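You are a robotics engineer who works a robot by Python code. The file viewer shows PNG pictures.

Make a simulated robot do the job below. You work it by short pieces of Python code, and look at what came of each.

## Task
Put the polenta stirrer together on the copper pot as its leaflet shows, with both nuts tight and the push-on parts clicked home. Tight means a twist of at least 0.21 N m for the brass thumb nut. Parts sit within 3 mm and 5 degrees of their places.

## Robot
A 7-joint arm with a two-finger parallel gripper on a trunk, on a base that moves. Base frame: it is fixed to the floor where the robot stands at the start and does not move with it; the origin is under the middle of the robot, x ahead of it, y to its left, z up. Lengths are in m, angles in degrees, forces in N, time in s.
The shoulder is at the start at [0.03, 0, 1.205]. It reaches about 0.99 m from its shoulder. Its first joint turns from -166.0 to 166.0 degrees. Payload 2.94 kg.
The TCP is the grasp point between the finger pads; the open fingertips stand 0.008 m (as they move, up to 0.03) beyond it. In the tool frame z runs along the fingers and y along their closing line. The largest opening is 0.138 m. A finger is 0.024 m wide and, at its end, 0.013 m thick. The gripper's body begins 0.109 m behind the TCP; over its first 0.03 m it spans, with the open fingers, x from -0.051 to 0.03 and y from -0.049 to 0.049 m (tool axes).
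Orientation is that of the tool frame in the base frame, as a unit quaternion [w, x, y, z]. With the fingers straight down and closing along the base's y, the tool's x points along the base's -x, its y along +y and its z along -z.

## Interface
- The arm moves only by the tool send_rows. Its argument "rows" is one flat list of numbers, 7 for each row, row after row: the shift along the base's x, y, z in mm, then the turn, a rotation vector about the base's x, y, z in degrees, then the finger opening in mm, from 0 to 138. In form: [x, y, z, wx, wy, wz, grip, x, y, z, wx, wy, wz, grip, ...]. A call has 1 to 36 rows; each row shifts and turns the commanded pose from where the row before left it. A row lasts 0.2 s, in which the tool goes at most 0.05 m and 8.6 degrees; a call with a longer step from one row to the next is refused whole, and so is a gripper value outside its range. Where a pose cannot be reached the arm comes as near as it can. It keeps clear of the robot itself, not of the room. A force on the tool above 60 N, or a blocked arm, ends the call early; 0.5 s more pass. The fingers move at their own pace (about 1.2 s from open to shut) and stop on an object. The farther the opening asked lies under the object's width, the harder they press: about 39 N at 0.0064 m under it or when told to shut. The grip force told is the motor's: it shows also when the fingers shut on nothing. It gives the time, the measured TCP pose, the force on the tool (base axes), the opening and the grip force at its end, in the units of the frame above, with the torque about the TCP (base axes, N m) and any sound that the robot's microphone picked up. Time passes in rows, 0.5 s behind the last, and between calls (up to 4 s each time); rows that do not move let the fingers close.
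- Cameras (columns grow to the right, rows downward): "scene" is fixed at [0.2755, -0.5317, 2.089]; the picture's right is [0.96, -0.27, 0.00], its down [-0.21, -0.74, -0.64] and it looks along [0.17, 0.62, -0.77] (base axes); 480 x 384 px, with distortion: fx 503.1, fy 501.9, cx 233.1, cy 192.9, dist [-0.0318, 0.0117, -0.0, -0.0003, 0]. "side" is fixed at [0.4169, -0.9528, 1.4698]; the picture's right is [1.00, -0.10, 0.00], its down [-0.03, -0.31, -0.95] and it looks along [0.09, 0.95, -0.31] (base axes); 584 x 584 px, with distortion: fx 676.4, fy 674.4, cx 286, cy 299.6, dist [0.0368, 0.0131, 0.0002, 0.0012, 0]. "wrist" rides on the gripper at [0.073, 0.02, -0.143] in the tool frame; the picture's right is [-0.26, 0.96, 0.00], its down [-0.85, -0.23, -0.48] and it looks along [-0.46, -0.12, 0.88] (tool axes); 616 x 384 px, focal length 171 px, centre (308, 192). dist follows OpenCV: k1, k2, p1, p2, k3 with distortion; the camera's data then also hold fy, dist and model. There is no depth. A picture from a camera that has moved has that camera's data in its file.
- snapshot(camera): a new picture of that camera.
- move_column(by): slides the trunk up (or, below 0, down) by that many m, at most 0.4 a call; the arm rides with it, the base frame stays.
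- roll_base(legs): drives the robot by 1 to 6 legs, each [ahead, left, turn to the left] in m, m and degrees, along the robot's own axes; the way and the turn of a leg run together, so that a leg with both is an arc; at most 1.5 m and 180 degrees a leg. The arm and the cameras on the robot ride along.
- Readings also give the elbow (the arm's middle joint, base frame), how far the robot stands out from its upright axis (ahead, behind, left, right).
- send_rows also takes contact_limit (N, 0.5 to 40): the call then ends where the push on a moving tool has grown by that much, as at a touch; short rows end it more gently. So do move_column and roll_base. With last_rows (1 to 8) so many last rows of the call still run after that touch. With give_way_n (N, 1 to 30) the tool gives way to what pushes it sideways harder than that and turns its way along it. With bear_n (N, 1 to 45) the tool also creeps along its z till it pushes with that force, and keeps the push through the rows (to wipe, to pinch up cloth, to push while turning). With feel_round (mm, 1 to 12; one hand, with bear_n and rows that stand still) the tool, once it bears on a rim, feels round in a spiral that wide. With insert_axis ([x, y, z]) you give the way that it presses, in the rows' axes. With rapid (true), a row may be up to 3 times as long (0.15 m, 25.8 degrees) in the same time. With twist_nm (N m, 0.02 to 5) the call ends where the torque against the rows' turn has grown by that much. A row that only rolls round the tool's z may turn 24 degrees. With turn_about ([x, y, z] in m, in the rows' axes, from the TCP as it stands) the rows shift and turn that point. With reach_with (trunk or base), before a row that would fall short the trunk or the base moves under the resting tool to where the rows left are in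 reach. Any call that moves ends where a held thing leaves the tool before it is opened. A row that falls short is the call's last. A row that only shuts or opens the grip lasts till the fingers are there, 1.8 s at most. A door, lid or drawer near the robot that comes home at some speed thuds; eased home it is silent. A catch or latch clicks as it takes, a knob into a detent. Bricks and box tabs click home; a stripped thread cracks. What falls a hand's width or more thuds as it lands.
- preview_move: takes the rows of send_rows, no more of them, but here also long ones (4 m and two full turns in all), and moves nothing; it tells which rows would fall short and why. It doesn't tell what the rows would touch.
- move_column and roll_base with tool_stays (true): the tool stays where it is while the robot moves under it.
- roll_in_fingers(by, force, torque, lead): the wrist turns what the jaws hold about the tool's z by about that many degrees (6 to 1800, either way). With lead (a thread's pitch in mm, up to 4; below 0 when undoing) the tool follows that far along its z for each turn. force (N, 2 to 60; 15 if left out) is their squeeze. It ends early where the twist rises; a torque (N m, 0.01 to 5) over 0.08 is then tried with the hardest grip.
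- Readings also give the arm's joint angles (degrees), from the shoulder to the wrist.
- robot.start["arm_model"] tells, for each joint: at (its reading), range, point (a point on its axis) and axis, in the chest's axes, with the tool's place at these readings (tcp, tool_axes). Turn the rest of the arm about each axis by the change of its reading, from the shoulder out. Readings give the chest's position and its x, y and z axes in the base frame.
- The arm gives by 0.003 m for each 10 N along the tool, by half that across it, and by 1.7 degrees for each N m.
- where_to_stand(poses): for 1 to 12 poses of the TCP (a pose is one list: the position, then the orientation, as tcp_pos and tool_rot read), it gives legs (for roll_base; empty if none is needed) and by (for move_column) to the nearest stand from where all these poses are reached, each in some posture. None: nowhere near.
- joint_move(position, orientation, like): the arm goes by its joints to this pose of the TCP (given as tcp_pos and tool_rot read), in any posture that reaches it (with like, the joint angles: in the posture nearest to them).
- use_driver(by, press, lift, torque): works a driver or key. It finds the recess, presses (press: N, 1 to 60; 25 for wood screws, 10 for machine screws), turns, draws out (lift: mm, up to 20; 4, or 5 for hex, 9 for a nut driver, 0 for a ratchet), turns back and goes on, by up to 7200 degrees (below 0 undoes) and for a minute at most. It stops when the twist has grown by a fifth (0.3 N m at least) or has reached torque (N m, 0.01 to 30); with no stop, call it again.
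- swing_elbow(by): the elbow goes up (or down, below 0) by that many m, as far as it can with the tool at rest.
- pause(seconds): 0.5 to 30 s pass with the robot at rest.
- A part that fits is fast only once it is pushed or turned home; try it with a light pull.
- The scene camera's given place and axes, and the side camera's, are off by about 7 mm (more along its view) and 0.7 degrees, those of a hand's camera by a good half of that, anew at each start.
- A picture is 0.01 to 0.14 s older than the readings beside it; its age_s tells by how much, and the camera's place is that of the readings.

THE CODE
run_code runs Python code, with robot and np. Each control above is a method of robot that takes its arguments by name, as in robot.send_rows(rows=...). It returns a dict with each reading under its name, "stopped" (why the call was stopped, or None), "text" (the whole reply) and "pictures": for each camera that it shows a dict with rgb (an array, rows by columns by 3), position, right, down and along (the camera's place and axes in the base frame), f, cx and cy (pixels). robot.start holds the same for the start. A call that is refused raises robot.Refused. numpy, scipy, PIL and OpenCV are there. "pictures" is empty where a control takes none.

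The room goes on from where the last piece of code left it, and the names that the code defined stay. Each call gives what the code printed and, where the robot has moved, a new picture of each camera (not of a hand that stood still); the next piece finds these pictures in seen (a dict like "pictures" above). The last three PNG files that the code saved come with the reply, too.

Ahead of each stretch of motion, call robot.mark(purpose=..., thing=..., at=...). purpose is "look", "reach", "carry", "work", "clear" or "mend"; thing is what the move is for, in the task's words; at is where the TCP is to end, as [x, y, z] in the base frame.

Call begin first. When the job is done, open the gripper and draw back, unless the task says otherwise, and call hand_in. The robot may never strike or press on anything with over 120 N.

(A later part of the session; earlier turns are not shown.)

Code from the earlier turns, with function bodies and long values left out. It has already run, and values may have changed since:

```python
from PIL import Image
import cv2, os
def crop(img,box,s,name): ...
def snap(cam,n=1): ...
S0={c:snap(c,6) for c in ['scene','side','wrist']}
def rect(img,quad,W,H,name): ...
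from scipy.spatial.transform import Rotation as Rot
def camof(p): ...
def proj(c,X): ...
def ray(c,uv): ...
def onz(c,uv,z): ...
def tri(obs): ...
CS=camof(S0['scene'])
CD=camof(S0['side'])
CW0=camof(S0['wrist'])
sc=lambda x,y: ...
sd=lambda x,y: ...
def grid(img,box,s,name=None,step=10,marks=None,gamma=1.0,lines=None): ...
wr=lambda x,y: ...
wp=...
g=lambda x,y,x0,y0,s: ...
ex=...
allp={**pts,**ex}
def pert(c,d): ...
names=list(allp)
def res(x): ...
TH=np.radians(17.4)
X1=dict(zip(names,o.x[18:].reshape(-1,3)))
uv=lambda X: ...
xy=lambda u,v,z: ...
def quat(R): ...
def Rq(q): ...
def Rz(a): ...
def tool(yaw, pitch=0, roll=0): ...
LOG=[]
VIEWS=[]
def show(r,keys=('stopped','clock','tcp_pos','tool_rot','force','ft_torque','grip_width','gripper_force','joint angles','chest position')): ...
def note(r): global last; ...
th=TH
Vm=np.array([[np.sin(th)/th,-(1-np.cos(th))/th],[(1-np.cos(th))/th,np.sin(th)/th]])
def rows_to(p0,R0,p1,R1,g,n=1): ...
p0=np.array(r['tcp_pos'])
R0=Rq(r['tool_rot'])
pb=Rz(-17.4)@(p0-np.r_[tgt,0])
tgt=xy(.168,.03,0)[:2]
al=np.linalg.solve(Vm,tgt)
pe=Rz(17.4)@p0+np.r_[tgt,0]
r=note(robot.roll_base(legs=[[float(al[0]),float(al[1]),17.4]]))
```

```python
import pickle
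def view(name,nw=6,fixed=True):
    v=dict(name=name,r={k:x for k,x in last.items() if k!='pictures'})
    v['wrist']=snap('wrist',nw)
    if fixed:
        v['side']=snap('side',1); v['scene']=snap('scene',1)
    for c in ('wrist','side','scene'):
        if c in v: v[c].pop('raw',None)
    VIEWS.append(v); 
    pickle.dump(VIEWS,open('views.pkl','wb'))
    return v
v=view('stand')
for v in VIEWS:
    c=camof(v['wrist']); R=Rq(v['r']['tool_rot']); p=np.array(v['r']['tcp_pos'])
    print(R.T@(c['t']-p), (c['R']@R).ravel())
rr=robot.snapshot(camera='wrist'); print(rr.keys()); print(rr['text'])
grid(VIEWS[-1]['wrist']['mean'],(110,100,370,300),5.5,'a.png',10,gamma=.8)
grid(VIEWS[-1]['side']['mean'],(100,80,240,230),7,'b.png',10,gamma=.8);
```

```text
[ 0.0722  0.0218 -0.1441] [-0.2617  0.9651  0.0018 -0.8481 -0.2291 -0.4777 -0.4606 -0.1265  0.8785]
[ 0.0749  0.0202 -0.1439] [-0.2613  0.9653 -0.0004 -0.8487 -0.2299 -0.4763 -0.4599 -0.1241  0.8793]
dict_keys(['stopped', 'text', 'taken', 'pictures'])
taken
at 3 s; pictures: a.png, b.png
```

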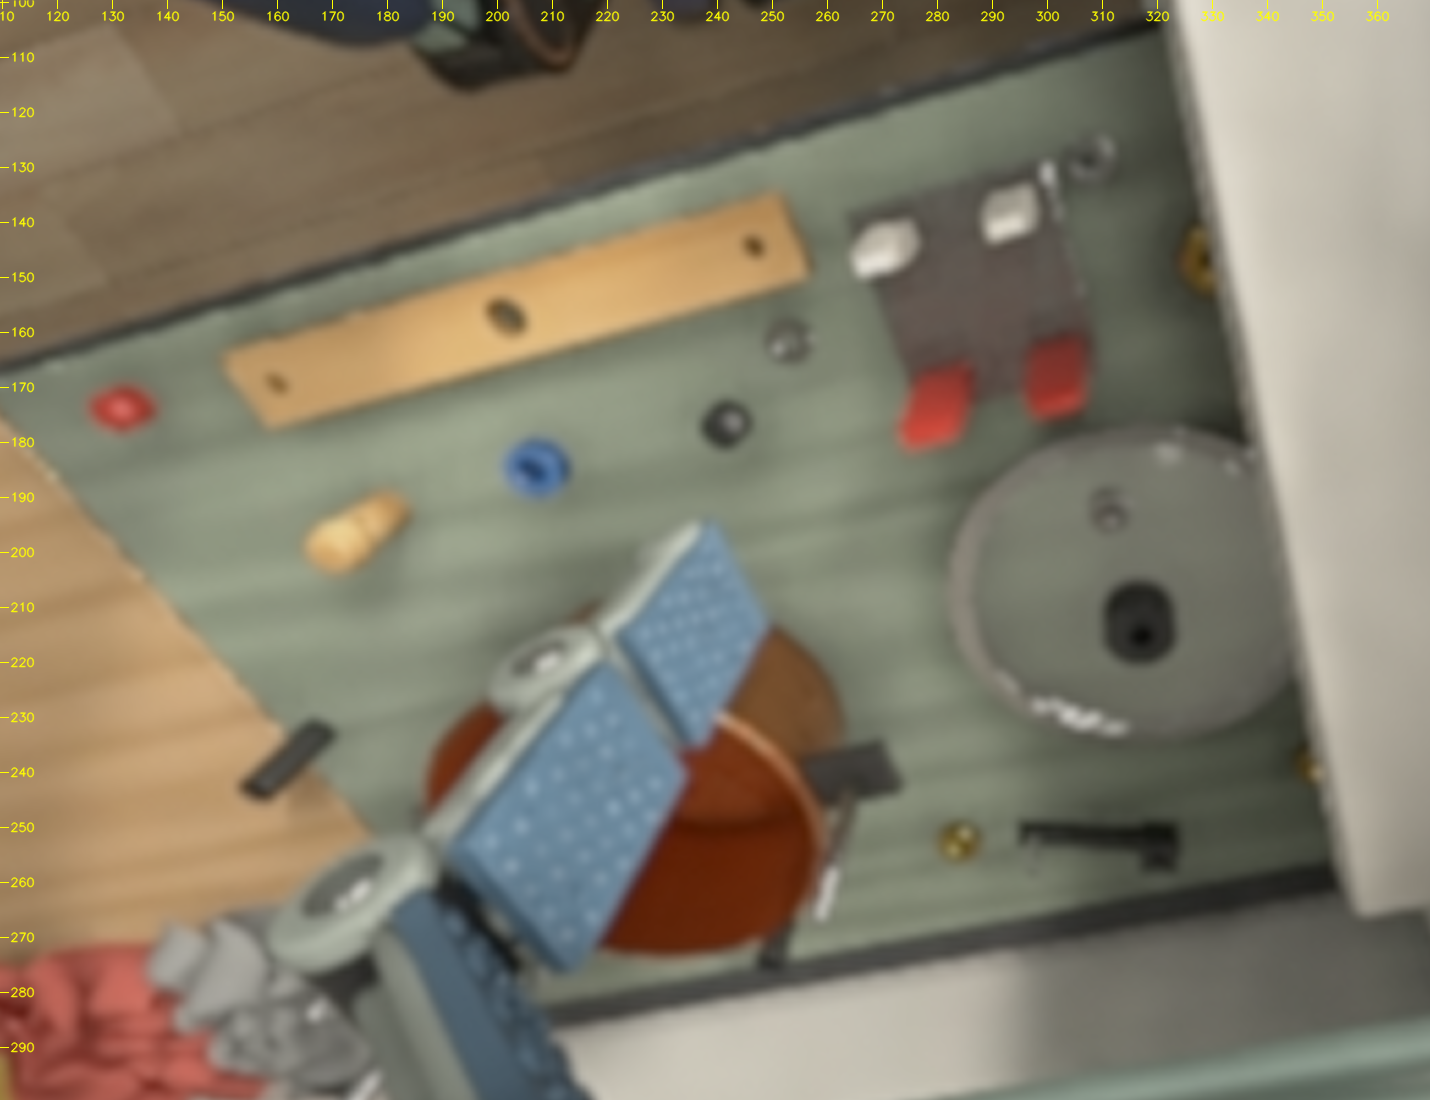

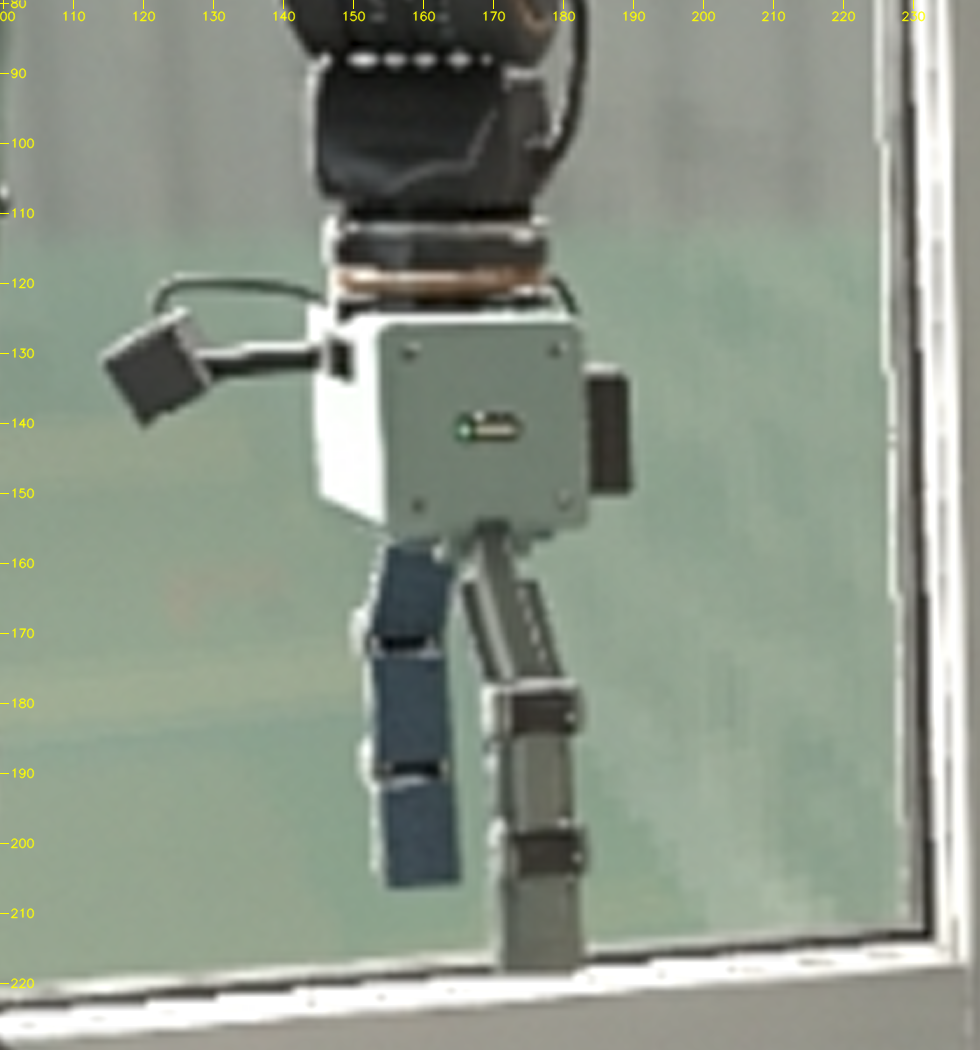

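```python
from scipy.spatial.transform import Slerp
CAMOFF=np.array([0.0733,0.0202,-0.1435])
def meas(r=None):
    r=r or last; return np.array(r['tcp_pos'],float),Rq(r['tool_rot'])
CMD=dict(p=np.array([0.3118,0.4792,1.195]),R=tool(17.25),g=138.)
def plan(wps,vmax=40.,wmax=8.,blend=0.03,ease=True,start=None):
    """wps: list of (pos,R,grip); returns list of poses per row"""
    st=start or CMD
    Pp=[st['p']];RR=[st['R']];G=[st['g']]
    for p,R,g_ in wps:
        Pp.append(np.array(p,float) if p is not None else Pp[-1]); RR.append(R if R is not None else RR[-1]); G.append(g_ if g_ is not None else G[-1])
    Pp=np.array(Pp); n=len(Pp)
    L=[max(np.linalg.norm(Pp[i+1]-Pp[i])*1000/vmax,np.degrees(Rot.from_matrix(RR[i+1]@RR[i].T).magnitude())/wmax,1e-6) for i in range(n-1)]
    S=np.r_[0,np.cumsum(L)]; sl=Slerp(S,Rot.from_matrix(np.array(RR)))
    def lin(s): return np.array([np.interp(s,S,Pp[:,k]) for k in range(3)])
    def pos(s):
        for i in range(1,n-1):
            d0=np.linalg.norm(Pp[i]-Pp[i-1]); d1=np.linalg.norm(Pp[i+1]-Pp[i])
            if d0<1e-6 or d1<1e-6: continue
            b=min(blend,d0*.45,d1*.45); s0=S[i]-L[i-1]*b/d0; s1=S[i]+L[i]*b/d1
            if s0<s<s1:
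                t=(s-s0)/(s1-s0); return (1-t)**2*lin(s0)+2*t*(1-t)*Pp[i]+t*t*lin(s1)
        return lin(s)
    T=S[-1]
    if ease:
        N=max(2,int(np.ceil(T+1.6))); w=np.minimum(1,np.minimum((np.arange(N)+1)/2.5,(N-np.arange(N))/2.8))
        while T*w.max()/w.sum()>1.02:
            N+=1; w=np.minimum(1,np.minimum((np.arange(N)+1)/2.5,(N-np.arange(N))/2.8))
    else:
        N=max(1,int(np.ceil(T-1e-6))); w=np.ones(N)
    ss=np.minimum(np.cumsum(w)/w.sum()*T,T)
    return [(pos(s),sl(s).as_matrix(),float(np.interp(s,S,G))) for s in ss]
def torows(ps,start=None):
    st=start or CMD; p,R=st['p'],st['R']; rows=[]
    for q,Q,g_ in ps:
        rows+= [round(float(x),4) for x in list((q-p)*1000)+list(np.degrees(Rot.from_matrix(Q@R.T).as_rotvec()))+[g_]]; p,R=q,Q
    return rows
def run(ps,quiet=False,**kw):
    r=None
    for i in range(0,len(ps),36):
        ch=ps[i:i+36]
        r=note(robot.send_rows(rows=torows(ch),**kw))
        CMD.update(p=ch[-1][0].copy(),R=ch[-1][1].copy(),g=ch[-1][2])
        p,R=meas(r); e=(p-CMD['p'])*1000; ew=np.degrees(Rot.from_matrix(R@CMD['R'].T).as_rotvec())
        LOG[-1]['cmd']=dict(CMD)
        if not quiet:
            show(r); print('   uvz',uv(p),'meas-cmd mm',np.round(e,1),'deg',np.round(ew,2))
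        if r['stopped'] or np.abs(e).max()>6:
            CMD.update(p=p,R=R); print('   !! commanded pose reset to measured'); break
    return r
def go(wps,vmax=40.,wmax=8.,blend=0.03,ease=True,check=True,**kw):
    ps=plan(wps,vmax,wmax,blend,ease)
    if check and len(ps)<=36:
        t=robot.preview_move(rows=torows(ps))['text']
        if 'every row is in reach' not in t: raise RuntimeError(t)
    return run(ps,**kw)
def mark(purpose,thing,at): robot.mark(purpose=purpose,thing=thing,at=[round(float(x),4) for x in at])
mark('reach','stirrer shaft with paddle arm',xy(.798,-.1725,1.06))
r=go([(xy(.52,.245,1.085),tool(17.4),100)])
v=view('way1')
print(r['pictures'].keys())
grid(v['wrist']['mean'],(150,60,470,330),4.5,'a.png',10,gamma=.8);
```

```text
stopped: None | clock: 5.0 | tcp_pos: [0.4216, 0.3896, 1.086] | tool_rot: [-0.002, -0.151, 0.989, 0.001] | force: [-0.3, -0.5, 0.8] | ft_torque: [0.0, 0.05, 0.01] | grip_width: 0.0996 | gripper_force: 0.0 | joint angles: [-16.0, 10.8, 19.6, 119.4, -4.3, 50.7, 37.9] | chest position: [0.1507, 0.0772, 1.2048]
   >> joints allow a turn about the tool's z of: [140.0, -260.0]
   uvz [0.5188 0.2457 1.086 ] meas-cmd mm [-1.3  0.3  1. ] deg [ 0.08  0.24 -0.04]
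dict_keys([])
at 5 s; pictures: scene, wrist, side, a.png
```

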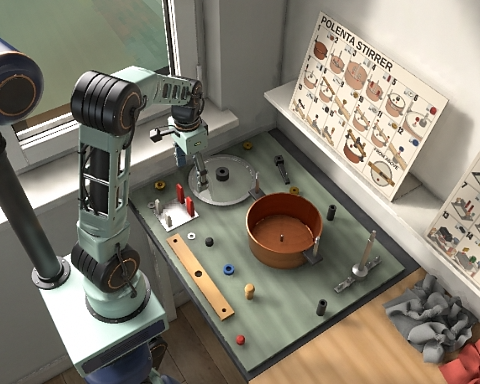

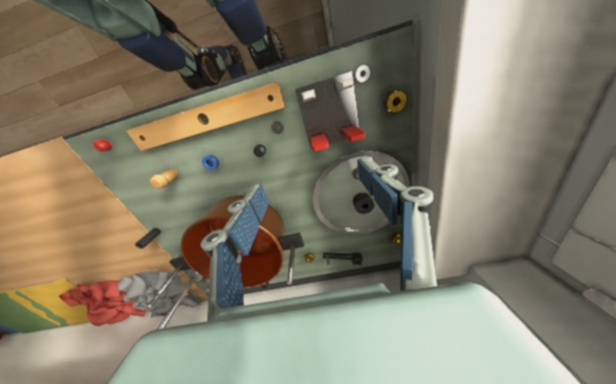

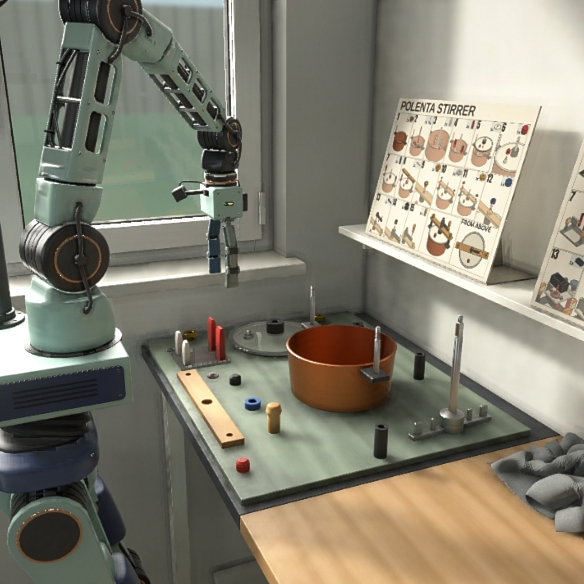

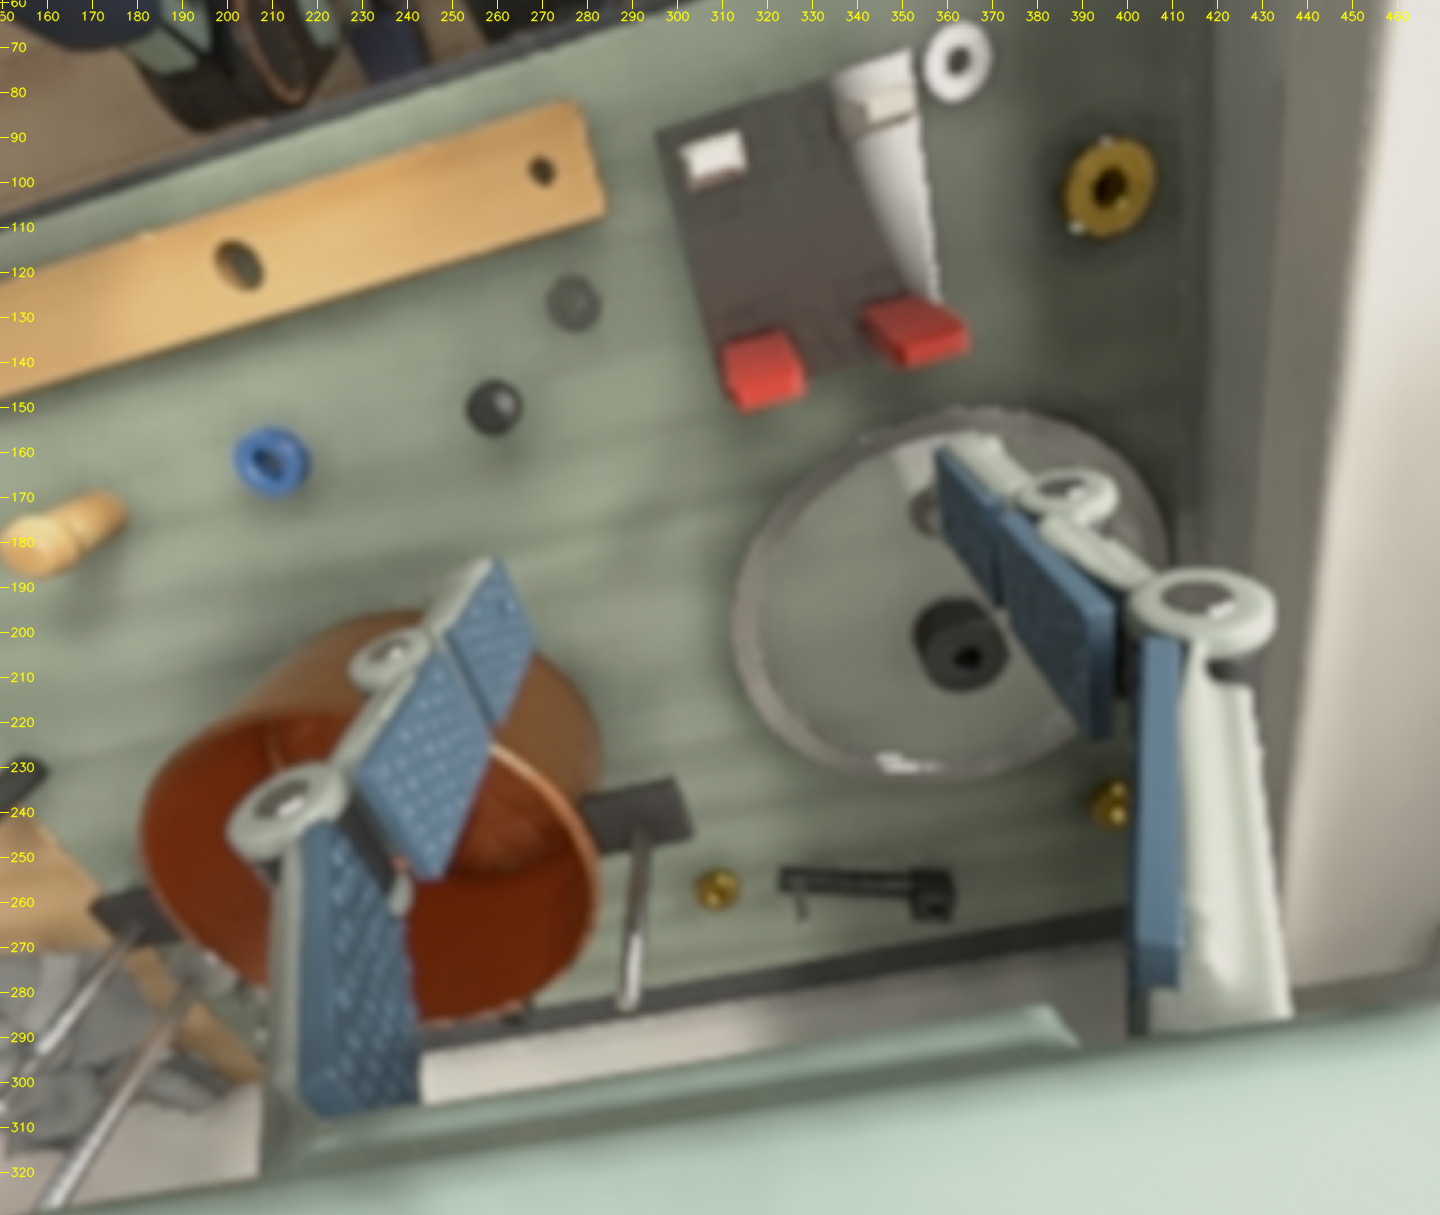

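```python
r=go([(xy(.665,.03,1.105),tool(18.5),70)])
v=view('way2')
grid(v['wrist']['mean'],(130,60,470,330),4.5,'a.png',10,gamma=.8);
```

```text
stopped: None | clock: 7.8 | tcp_pos: [0.6278, 0.2267, 1.1052] | tool_rot: [-0.001, -0.162, 0.987, 0.001] | force: [0.7, 0.0, -0.5] | ft_torque: [0.01, 0.04, 0.03] | grip_width: 0.0694 | gripper_force: 0.2 | joint angles: [6.4, 19.9, 8.0, 102.0, -3.0, 58.5, 1.4] | chest position: [0.1507, 0.0774, 1.2048]
   >> joints allow a turn about the tool's z of: [220.0, -220.0]
   uvz [0.6669 0.0286 1.1052] meas-cmd mm [ 2.2 -0.8  0.2] deg [0.09 0.13 0.14]
at 8 s; pictures: scene, wrist, side, a.png
```

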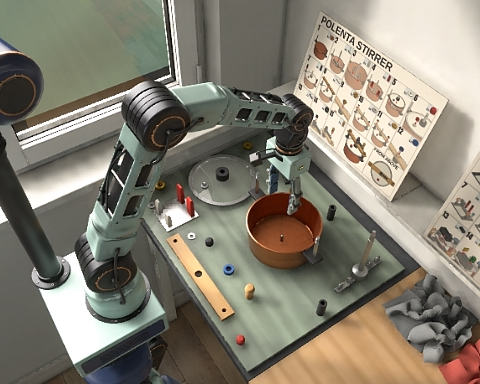

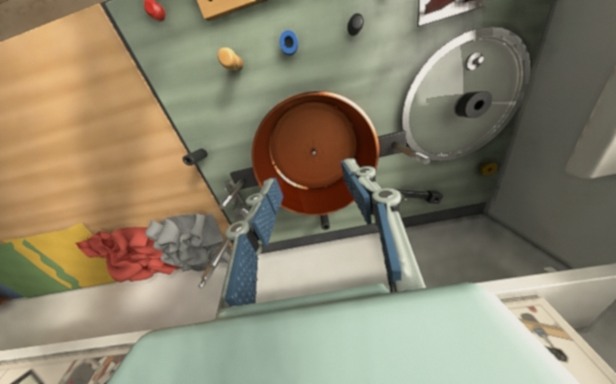

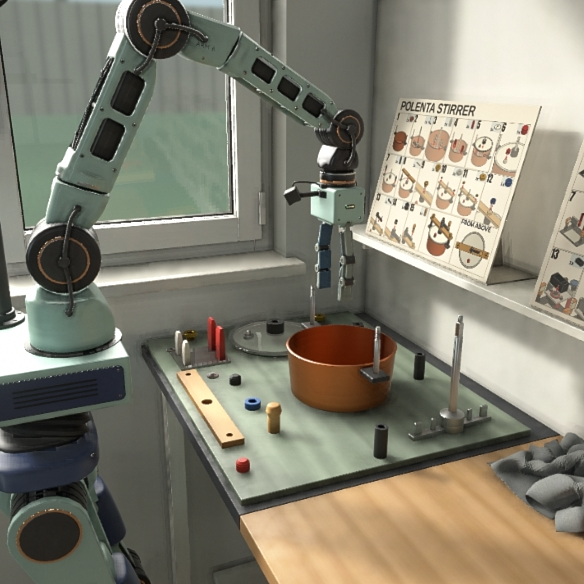

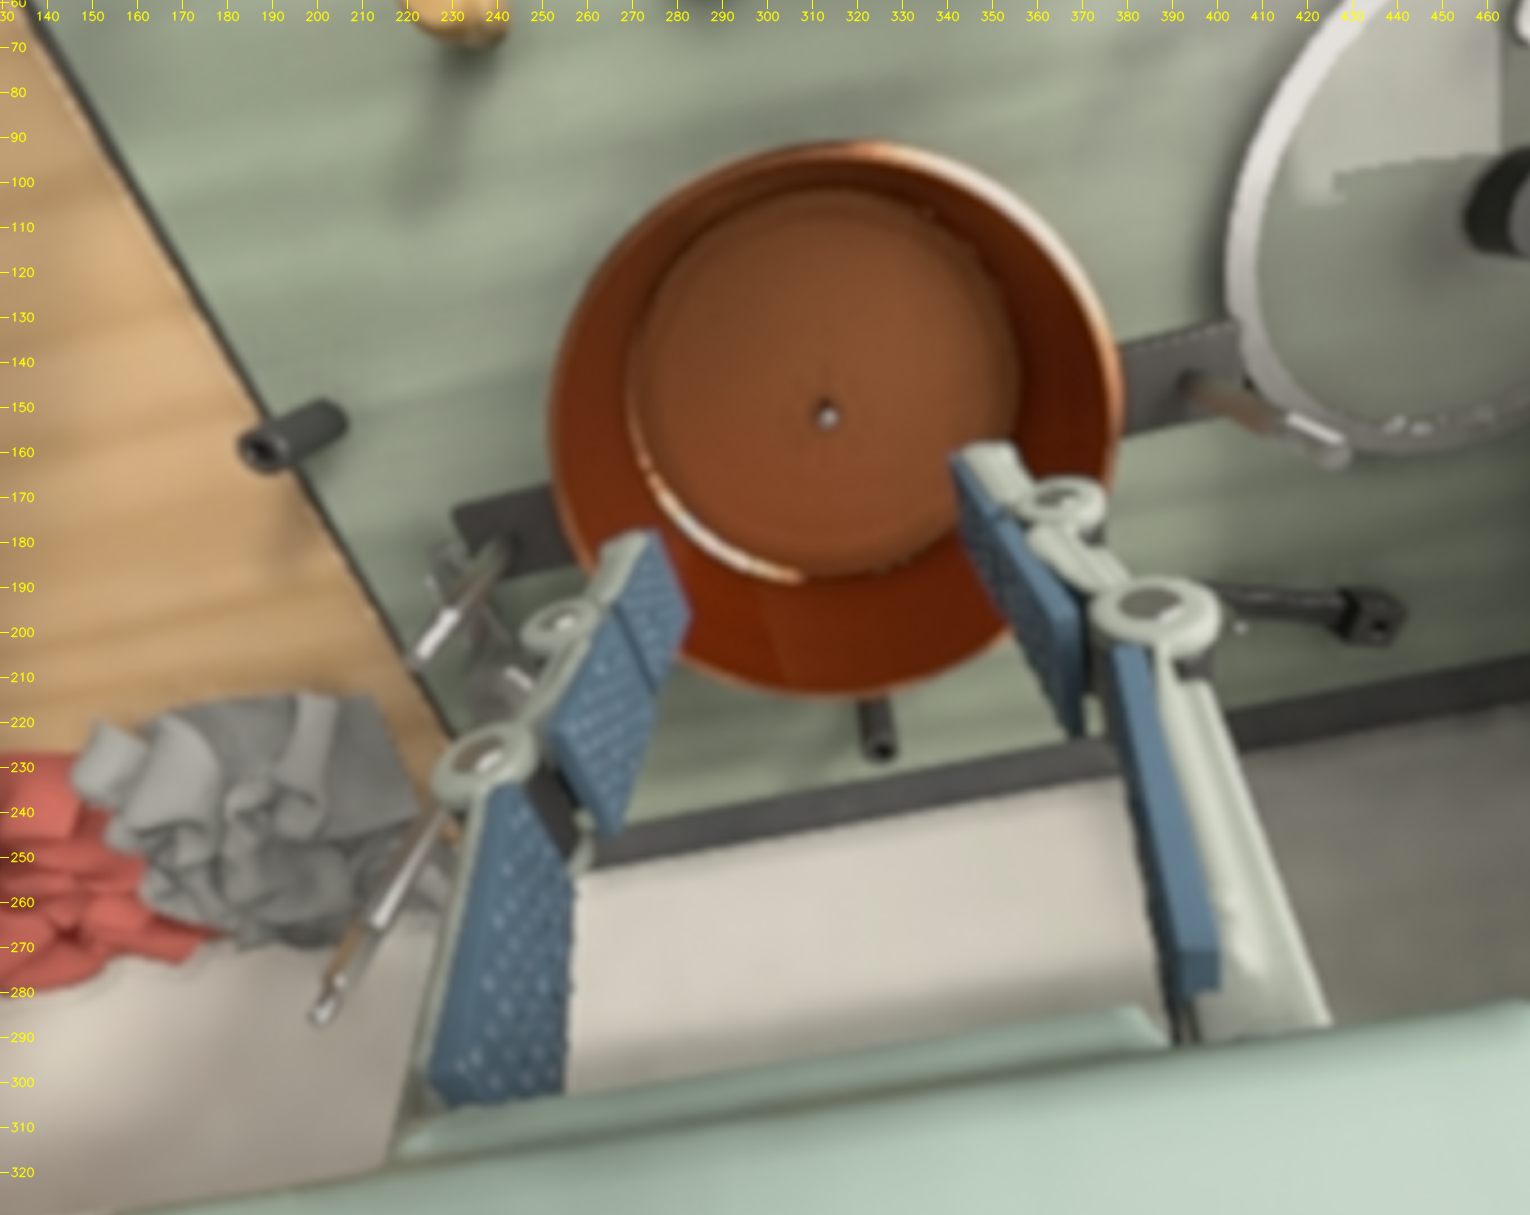

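```python
AM=robot.start['arm_model']
def fk(q,cp,ca,allj=False):
    T=np.eye(4); J=[]
    for i in range(7):
        a=np.array(AM['axis'][i]); a=a/np.linalg.norm(a); pt=np.array(AM['point'][i]); Rj=Rot.from_rotvec(a*np.radians(q[i]-AM['at'][i])).as_matrix()
        Ti=np.eye(4); Ti[:3,:3]=Rj; Ti[:3,3]=pt-Rj@pt; J.append(T[:3,:3]@pt+T[:3,3]); T=T@Ti
    p=T[:3,:3]@np.array(AM['tcp'])+T[:3,3]; R=T[:3,:3]@np.array(AM['tool_axes']).T
    C=np.array(ca).T
    if allj: return [C@j+cp for j in J]
    return C@p+cp,C@R
RC0=np.array([[-0.2615,0.9652,0],[-0.8484,-0.2299,-0.4768],[-0.4602,-0.1247,0.8790]]); _u,_s,_v=np.linalg.svd(RC0); RC0=_u@_v
cmds={'start':(np.array([0.2728,0.3355,1.1955]),tool(0)),'stand':(np.array([0.3118,0.4792,1.195]),tool(17.25)),'way1':(xy(.52,.245,1.085),tool(17.4)),'way2':(xy(.665,.03,1.105),tool(18.5))}
for v in VIEWS:
    r=v['r']; c=camof(v['wrist']); p,R=meas(r); pf,Rf=fk(r['joint angles'],r['chest position'],r['chest axes'])
    Rc=c['R'].T@RC0; pc=c['t']-Rc@CAMOFF; q,Q=cmds[v['name']]
    f=lambda A:np.round(np.degrees(Rot.from_matrix(A@Q.T).as_rotvec()),2)
    print(v['name'],'read',np.round((p-q)*1e3,1),f(R),'cam',np.round((pc-q)*1e3,1),f(Rc),'fk',np.round((pf-q)*1e3,1),f(Rf))
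# do repeated snapshots give the same camera pose?
print([robot.snapshot(camera='wrist')['pictures']['wrist']['position'] for i in range(2)], seen['wrist']['position'])
grid(VIEWS[-1]['wrist']['mean'],(130,0,540,180),3.8,'a.png',10,gamma=.8);
```

```text
start read [-1.5 -0.1 -0.8] [0.11 0.   0.  ] cam [-0.3  1.2 -0.2] [ 0.   -0.03 -0.01] fk [ 0.  -0.2 -0.3] [-0.09  0.01  0.04]
stand read [ 1.   0.4 -0.3] [ 0.    0.   -0.11] cam [-0.6 -0.   0.1] [ 0.02  0.03 -0.1 ] fk [-0.2 -0.6 -0.3] [-0.01 -0.01 -0.12]
way1 read [-1.3  0.3  1. ] [ 0.08  0.24 -0.04] cam [-0.7  0.8 -0.1] [-0.02  0.32 -0.01] fk [-1.1 -0.3 -0.9] [ 0.01  0.34 -0.03]
way2 read [ 2.2 -0.8  0.2] [0.09 0.13 0.14] cam [1.  0.2 0.5] [ 0.12  0.3  -0.02] fk [ 0.7 -0.6  0. ] [0.09 0.22 0.05]
[array([0.5514, 0.2233, 1.2494]), array([0.5514, 0.2233, 1.2494])] [0.5514 0.2233 1.2494]
at 8 s; pictures: a.png
```

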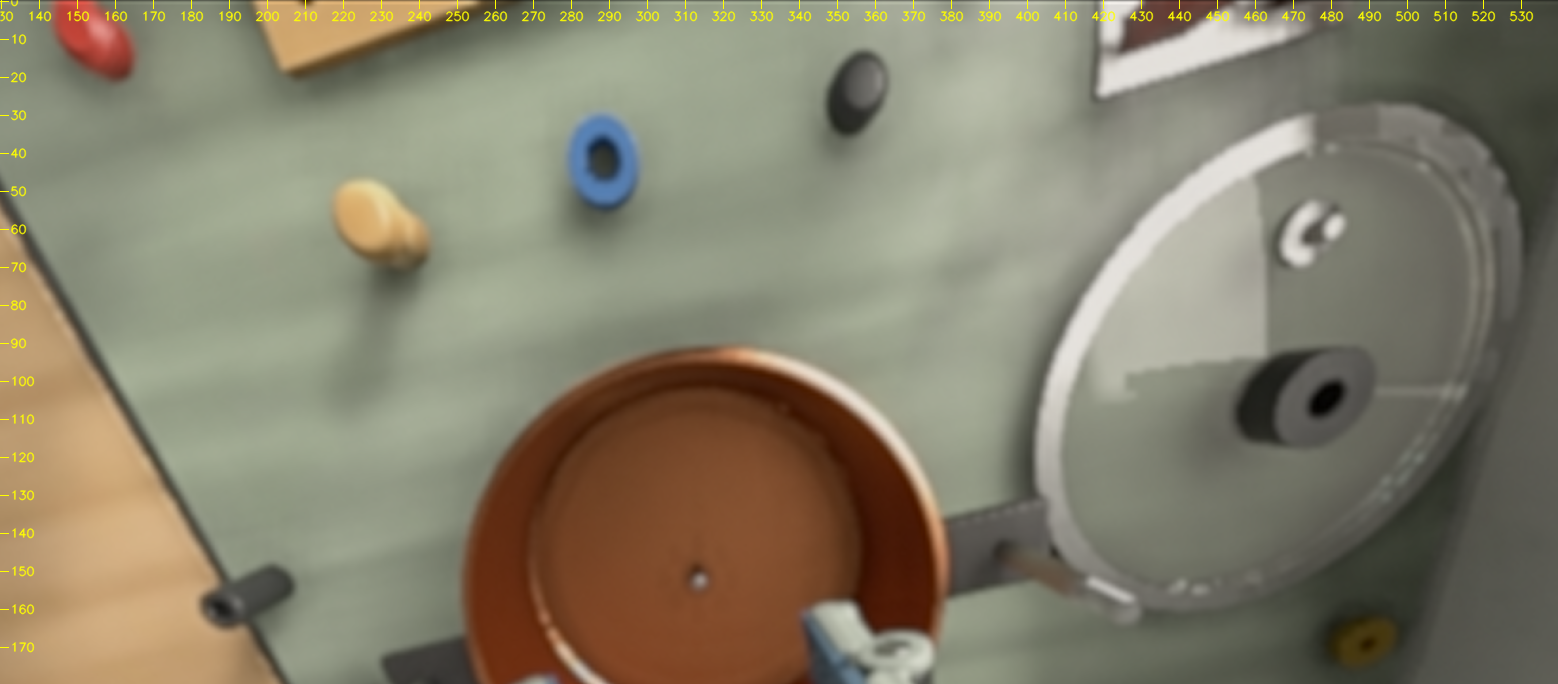

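```python
def tile(ims,name,cols=None):
    cols=cols or len(ims); H=max(i.shape[0] for i in ims); W=max(i.shape[1] for i in ims); rows=(len(ims)+cols-1)//cols
    o=np.zeros((H*rows,W*cols,3),np.uint8)
    for k,i in enumerate(ims): o[(k//cols)*H:(k//cols)*H+i.shape[0],(k%cols)*W:(k%cols)*W+i.shape[1]]=i
    Image.fromarray(o).save(name)
VW={v['name']:v for v in VIEWS}
tile([grid(VW['stand']['wrist']['mean'],(215,185,265,235),10,step=5),grid(VW['stand']['wrist']['mean'],(370,148,420,198),10,step=5),
      grid(VW['way1']['wrist']['mean'],(235,175,285,225),10,step=5),grid(VW['way1']['wrist']['mean'],(345,148,395,198),10,step=5),
      grid(VW['way2']['wrist']['mean'],(250,168,300,218),10,step=5),grid(VW['way2']['wrist']['mean'],(330,148,380,198),10,step=5)],'a.png',2)
tile([grid(VW['start']['side']['mean'],(115,195,165,245),10,step=5),grid(VW['stand']['side']['mean'],(145,180,195,230),10,step=5),
      grid(VW['way1']['side']['mean'],(198,245,248,295),10,step=5),grid(VW['way2']['side']['mean'],(308,258,358,308),10,step=5)],'b.png',2)
```

```text
at 8 s; pictures: a.png, b.png
```

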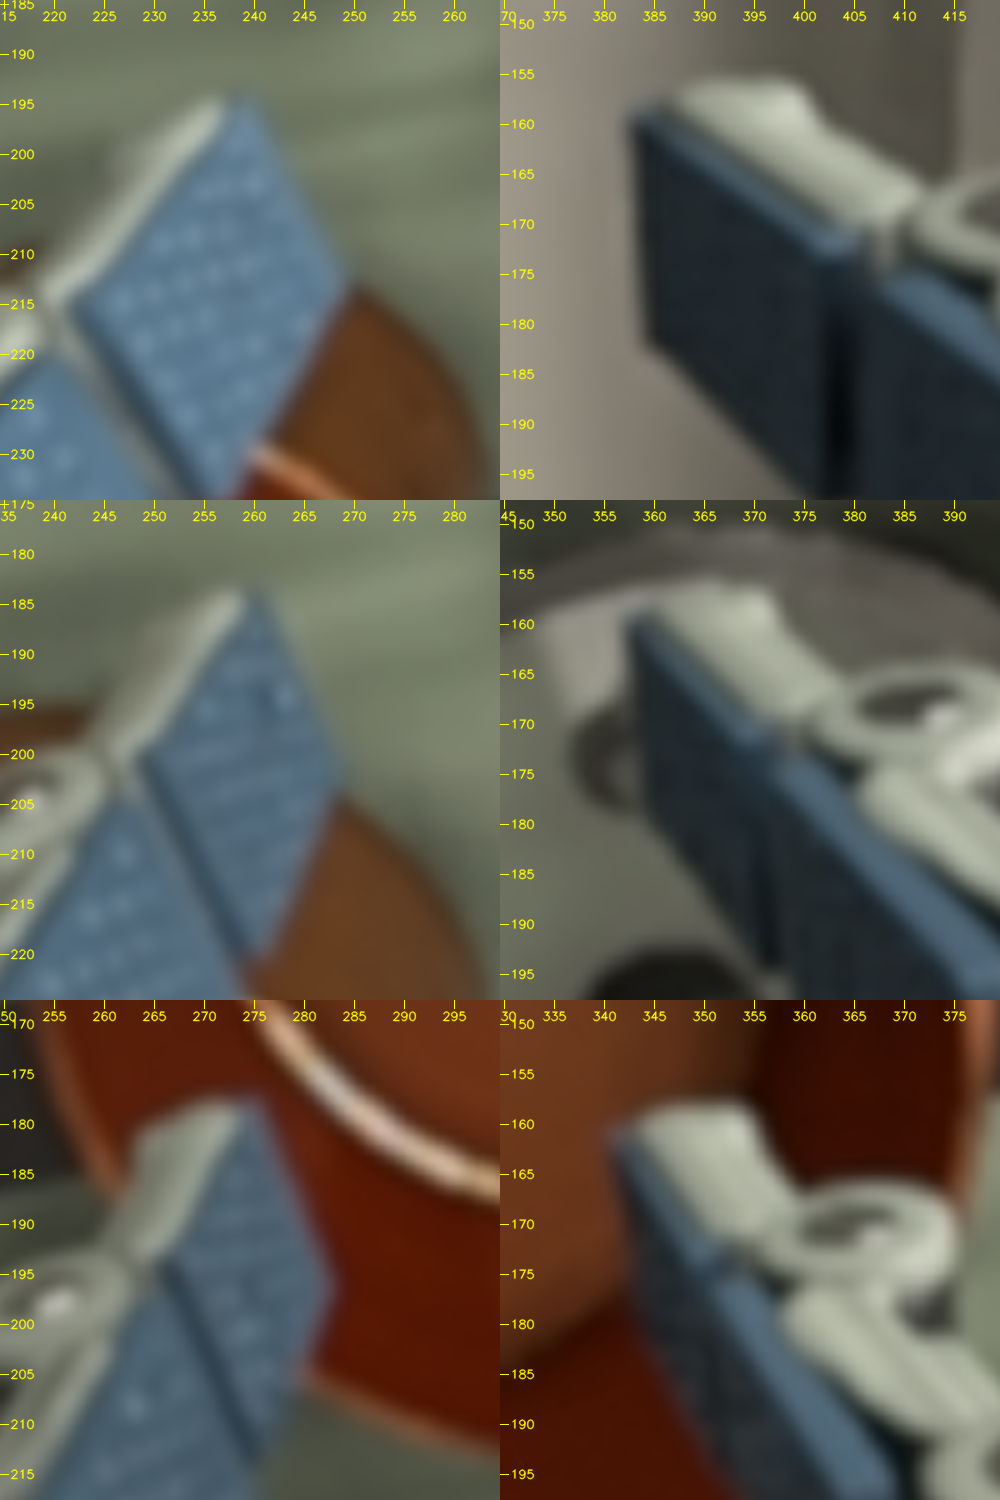

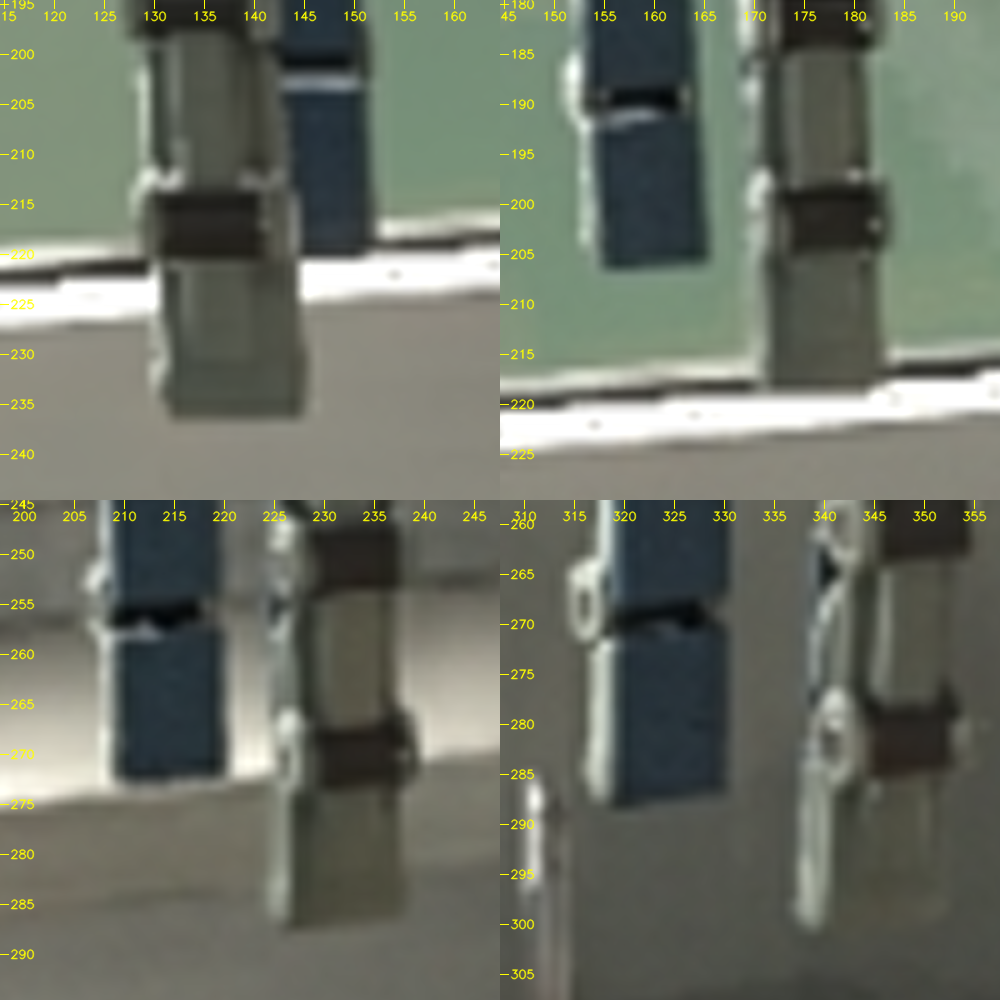

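```python
from scipy.ndimage import map_coordinates, gaussian_filter1d
from scipy.spatial import ConvexHull
import copy
CAMOFF=np.array([0.0733,0.0203,-0.1433])
PAR={};PRI={}
def setp(n,v,s): PAR[n]=np.array(v,float).ravel(); PRI[n]=(PAR[n].copy(),np.ones(len(PAR[n]))*np.array(s,float))
def rv(w): return cv2.Rodrigues(np.array(w,float))[0]
setp('he',np.zeros(6),[.005]*3+[.003]*3); setp('scene',np.zeros(6),[.008]*3+[.006]*3); setp('side',np.zeros(6),[.008]*3+[.006]*3); setp('wf',[0],[.002])
def regview(v):
    c=camof(v['wrist']); v['R0']=c['R'].T@RC0; v['p0']=c['t']-v['R0']@CAMOFF; VW[v['name']]=v
    if 'v_'+v['name'] not in PAR: setp('v_'+v['name'],np.zeros(6),[.0007]*3+[.0003]*3)
for v in VIEWS: regview(v)
def toolpose(vn,P=PAR):
    v=VW[vn]; d=P['v_'+vn]; R=rv(d[:3])@v['R0']; pc=v['p0']+v['R0']@CAMOFF+d[3:]
    return pc-R@CAMOFF,R
def camtool(P=PAR):
    c=dict(CW0); h=P['he']; c['R']=rv(h[:3])@RC0; c['t']=CAMOFF+h[3:]; c['fx']=c['fy']=170.6*(1+P['wf'][0]); c['cx']=CW0['cx']+PP; c['cy']=CW0['cy']+PP; return c
PP=0.0
def cam(vn,cn,P=PAR):
    if cn=='wrist':
        p,R=toolpose(vn,P); c=camtool(P); c['R']=c['R']@R.T; c['t']=p+R@c['t']; return c
    c=dict(CS if cn=='scene' else CD); d=P[cn]; c['R']=rv(d[:3])@c['R']; c['t']=c['t']+d[3:]; return c
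def camdeps(vn,cn): return ['he','wf','v_'+vn] if cn=='wrist' else [cn]
BL={}
def solve(keys=None,free=None,iters=6,verbose=True,cs=1.5):
    bl=[BL[k] for k in (keys if keys is not None else BL)]
    names=sorted({d for b in bl for d in b[0] if free is None or d in free})
    off={};n=0
    for k in names: off[k]=n; n+=len(PAR[k])
    for it in range(iters):
        H=np.zeros((n,n));gv=np.zeros(n);tot=0;cnt=0
        for deps,f in bl:
            ds=[d for d in dict.fromkeys(deps) if d in off]
            if not ds: continue
            r0=f(PAR)
            if len(r0)==0: continue
            J=[];ix=[]
            for d in ds:
                for j in range(len(PAR[d])):
                    old=PAR[d][j]; PAR[d][j]=old+1e-5; J.append((f(PAR)-r0)/1e-5); PAR[d][j]=old; ix.append(off[d]+j)
            J=np.array(J).T; w=1/(1+(r0/cs)**2); ix=np.array(ix)
            H[np.ix_(ix,ix)]+=J.T@(J*w[:,None]); gv[ix]+=J.T@(w*r0); tot+=np.sum(np.log1p((r0/cs)**2)); cnt+=len(r0)
        for k in names:
            m,s=PRI[k]; i=np.arange(off[k],off[k]+len(m)); H[i,i]+=1/s**2; gv[i]+=(PAR[k]-m)/s**2
        dx=-np.linalg.solve(H,gv)
        for k in names: PAR[k]+=dx[off[k]:off[k]+len(PAR[k])]
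        if np.abs(dx).max()<2e-5: break
    C=np.linalg.inv(H); global SIG
    SIG={k:np.sqrt(np.diag(C)[off[k]:off[k]+len(PAR[k])]) for k in names}
    if verbose: print('solve: n',n,'res',cnt,'mean cost',round(tot/max(cnt,1),3),'iters',it+1)
def addpt(key,vn,cn,deps,fn,px,s=.4):
    px=np.array(px,float)
    BL[key]=(camdeps(vn,cn)+deps,lambda P:(proj(cam(vn,cn,P),fn(P))[0]-px)/s)
# fingertips
setp('padw',[.012],[.0005]); setp('padg',[0],[.001])
def padobs(vn,gw,obs):
    k='tip%d'%round(gw*1e3)
    if k not in PAR: setp(k,[.02],[.02])
    for (cn,sx,sy),px in obs.items():
        def fn(P,sx=sx,sy=sy):
            p,R=toolpose(vn,P); return p+R@np.array([sx*P['padw'][0],sy*(gw/2+P['padg'][0]),P[k][0]])
        addpt(('pad',vn,cn,sx,sy),vn,cn,['padw','padg',k,'v_'+vn],fn,px,.35)
padobs('stand',.1381,{('wrist',1,-1):(239.7,193.8),('wrist',-1,-1):(249.8,213.3),('wrist',1,1):(382.3,158.8),('wrist',-1,1):(383.8,182.0),('side',1,1):(155.0,206.5),('side',-1,1):(165.5,206.0)})
padobs('start',.1381,{('side',-1,1):(152.2,220.2)})
padobs('way1',.0996,{('wrist',1,-1):(260.6,183.4),('wrist',-1,-1):(269.5,202.3),('wrist',1,1):(356.8,159.3),('wrist',-1,1):(359.0,179.6),('side',1,1):(209.2,272.9),('side',-1,1):(220.4,272.2)})
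padobs('way2',.0694,{('wrist',1,-1):(275.8,177.2),('wrist',-1,-1):(283.2,196.6),('wrist',1,1):(340.2,160.8),('side',1,1):(319.0,288.4),('side',-1,1):(330.3,287.0)})
# coarse points
g1=lambda x,y:g(x,y,110,100,5.5); g2=lambda x,y:g(x,y,150,60,4.5); g3=lambda x,y:g(x,y,130,60,4.5); g4=lambda x,y:g(x,y,130,0,3.8)
WP={'start':{k:x for k,x in wp.items() if k not in('tableFL','trunk')},
 'stand':{'brL':g1(753,246),'brC':g1(505,316),'brR':g1(277,384),'blue':g1(532,469),'washer1':g1(788,342),'lidhub':g1(1142,635),'postL':g1(824,914),'sillTop':g1(1372,912)},
 'way1':{'brL':g2(542,171),'brC':g2(238,265),'blue':g2(268,462),'washer1':g2(573,303),'bush':g2(1110,187),'lidhub':g2(967,657),'postL':g2(628,1000),'crank':g2(934,904)},
 'way2':{'postL':g3(1337,455),'slv2':g3(262,453),'slv1':g3(881,749),'crank':g3(1380,627),'shafttop':g3(319,1016),'postR':g3(417,660),'blue':g4(603,159),'lidhub':g4(1326,398),'nut1':g4(1366,644),'nip':g4(1334,224)}}
for k in names:
    if k in('matFL','trunk','matBL','tableFL','w1','w2','r1','r2','red','blk','knob'): continue
    setp('p_'+k,X1[k],.1); s=1.0 if (k in ex or k.startswith('mat')) else .5
    addpt(('pt',k,'scene'),'start','scene',['p_'+k],lambda P,k=k:P['p_'+k],allp[k][0],s)
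    addpt(('pt',k,'side'),'start','side',['p_'+k],lambda P,k=k:P['p_'+k],allp[k][1],s)
    for vn,d in WP.items():
        if k in d: addpt(('pt',k,vn),vn,'wrist',['p_'+k],lambda P,k=k:P['p_'+k],d[k],s)
solve(iters=12)
for k in PAR:
    if k.startswith('p_'): print(k,PAR[k],uv(PAR[k]))
    else: print(k,PAR[k],SIG.get(k))
for k,b in BL.items():
    r_=b[1](PAR)
    if np.abs(r_).max()>2: print(k,r_)
```

```text
solve: n 126 res 210 mean cost 0.102 iters 9
he [ 0.005  -0.0032  0.0006  0.0017 -0.003   0.0012] [0.0022 0.0022 0.0014 0.0005 0.0004 0.0026]
scene [-0.002  -0.0018 -0.002   0.0034 -0.0002  0.0039] [0.003  0.0028 0.0023 0.0041 0.0034 0.0039]
side [ 0.0048 -0.0066 -0.002  -0.0007 -0.0049 -0.0008] [0.0025 0.0019 0.002  0.0027 0.0023 0.0036]
wf [-0.0004] [0.0018]
v_start [-0.0001 -0.0001 -0.0002  0.0001 -0.0001 -0.0001] [0.0006 0.0006 0.0007 0.0003 0.0003 0.0003]
v_stand [ 0.0001 -0.0002 -0.      0.0001  0.      0.0001] [0.0007 0.0006 0.0007 0.0003 0.0003 0.0003]
v_way1 [ 0.      0.0001  0.0002 -0.0001  0.     -0.    ] [0.0007 0.0006 0.0007 0.0003 0.0003 0.0003]
v_way2 [-0.0001  0.0001  0.0001 -0.0001  0.      0.    ] [0.0007 0.0007 0.0007 0.0003 0.0003 0.0003]
padw [0.0121] [0.0001]
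padg [0.0004] [0.0003]
tip138 [0.0056] [0.0026]
tip100 [0.0195] [0.0027]
tip69 [0.0259] [0.0027]
p_postL [0.6057 0.3653 1.0534] [0.6873 0.1674 1.0534]
p_postR [0.6842 0.1126 1.0539] [ 0.6865 -0.0971  1.0539]
p_shafttop [0.8124 0.0705 1.085 ] [ 0.7963 -0.1757  1.085 ]
p_brL [0.3458 0.3182 0.8855] [0.4251 0.2003 0.8855]
p_brC [0.3847 0.1915 0.8857] [0.4244 0.0677 0.8857]
p_brR [0.424  0.0656 0.8856] [ 0.4242 -0.0642  0.8856]
p_blue [0.4694 0.1847 0.8867] [0.5032 0.0359 0.8867]
p_slv1 [0.8157 0.2796 0.9269] [0.862  0.0229 0.9269]
p_slv2 [ 0.6681 -0.0046  0.9274] [ 0.6362 -0.2042  0.9274]
p_lidhub [0.5405 0.5137 0.9216] [0.6694 0.3286 0.9216]
p_washer1 [0.3951 0.3268 0.8768] [0.4747 0.1937 0.8768]
p_bush [0.3422 0.5379 0.8937] [0.4874 0.4109 0.8937]
p_nut1 [0.6638 0.6391 0.8861] [0.8245 0.4114 0.8861]
p_crank [0.7415 0.5417 0.8965] [0.8696 0.2952 0.8965]
p_matFR [ 0.4372 -0.1014  0.8707] [ 0.3869 -0.2275  0.8707]
p_matBR [0.9522 0.0576 0.8695] [ 0.9259 -0.2297  0.8695]
p_nip [0.4766 0.4929 0.9093] [0.6022 0.3278 0.9093]
p_sillTop [0.6253 0.6261 1.0285] [0.7839 0.4105 1.0285]
p_sillBot [0.6239 0.614  1.0071] [0.7789 0.3993 1.0071]
p_sillWall [0.5832 0.6736 1.0329] [0.758  0.4684 1.0329]
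p_shelfTop [0.7017 0.6061 1.1221] [0.8508 0.3685 1.1221]
p_tableBL [0.7983 0.7189 0.8614] [0.9767 0.4473 0.8614]
p_leafTL [0.8161 0.5393 1.4173] [0.9401 0.2706 1.4173]
p_leafTR [0.9403 0.1384 1.4166] [ 0.9387 -0.1492  1.4166]
p_leafBR [0.8728 0.1184 1.1239] [ 0.8683 -0.148   1.1239]
p_leafBL [0.7462 0.5192 1.1262] [0.8673 0.2723 1.1262]
('pad', 'start', 'side', -1, 1) [-0.8144 -2.766 ]
('pad', 'way1', 'wrist', -1, 1) [1.7989 3.6599]
('pt', 'nip', 'start') [0.4965 3.3659]
at 8 s; pictures: none, as the robot has not moved
```

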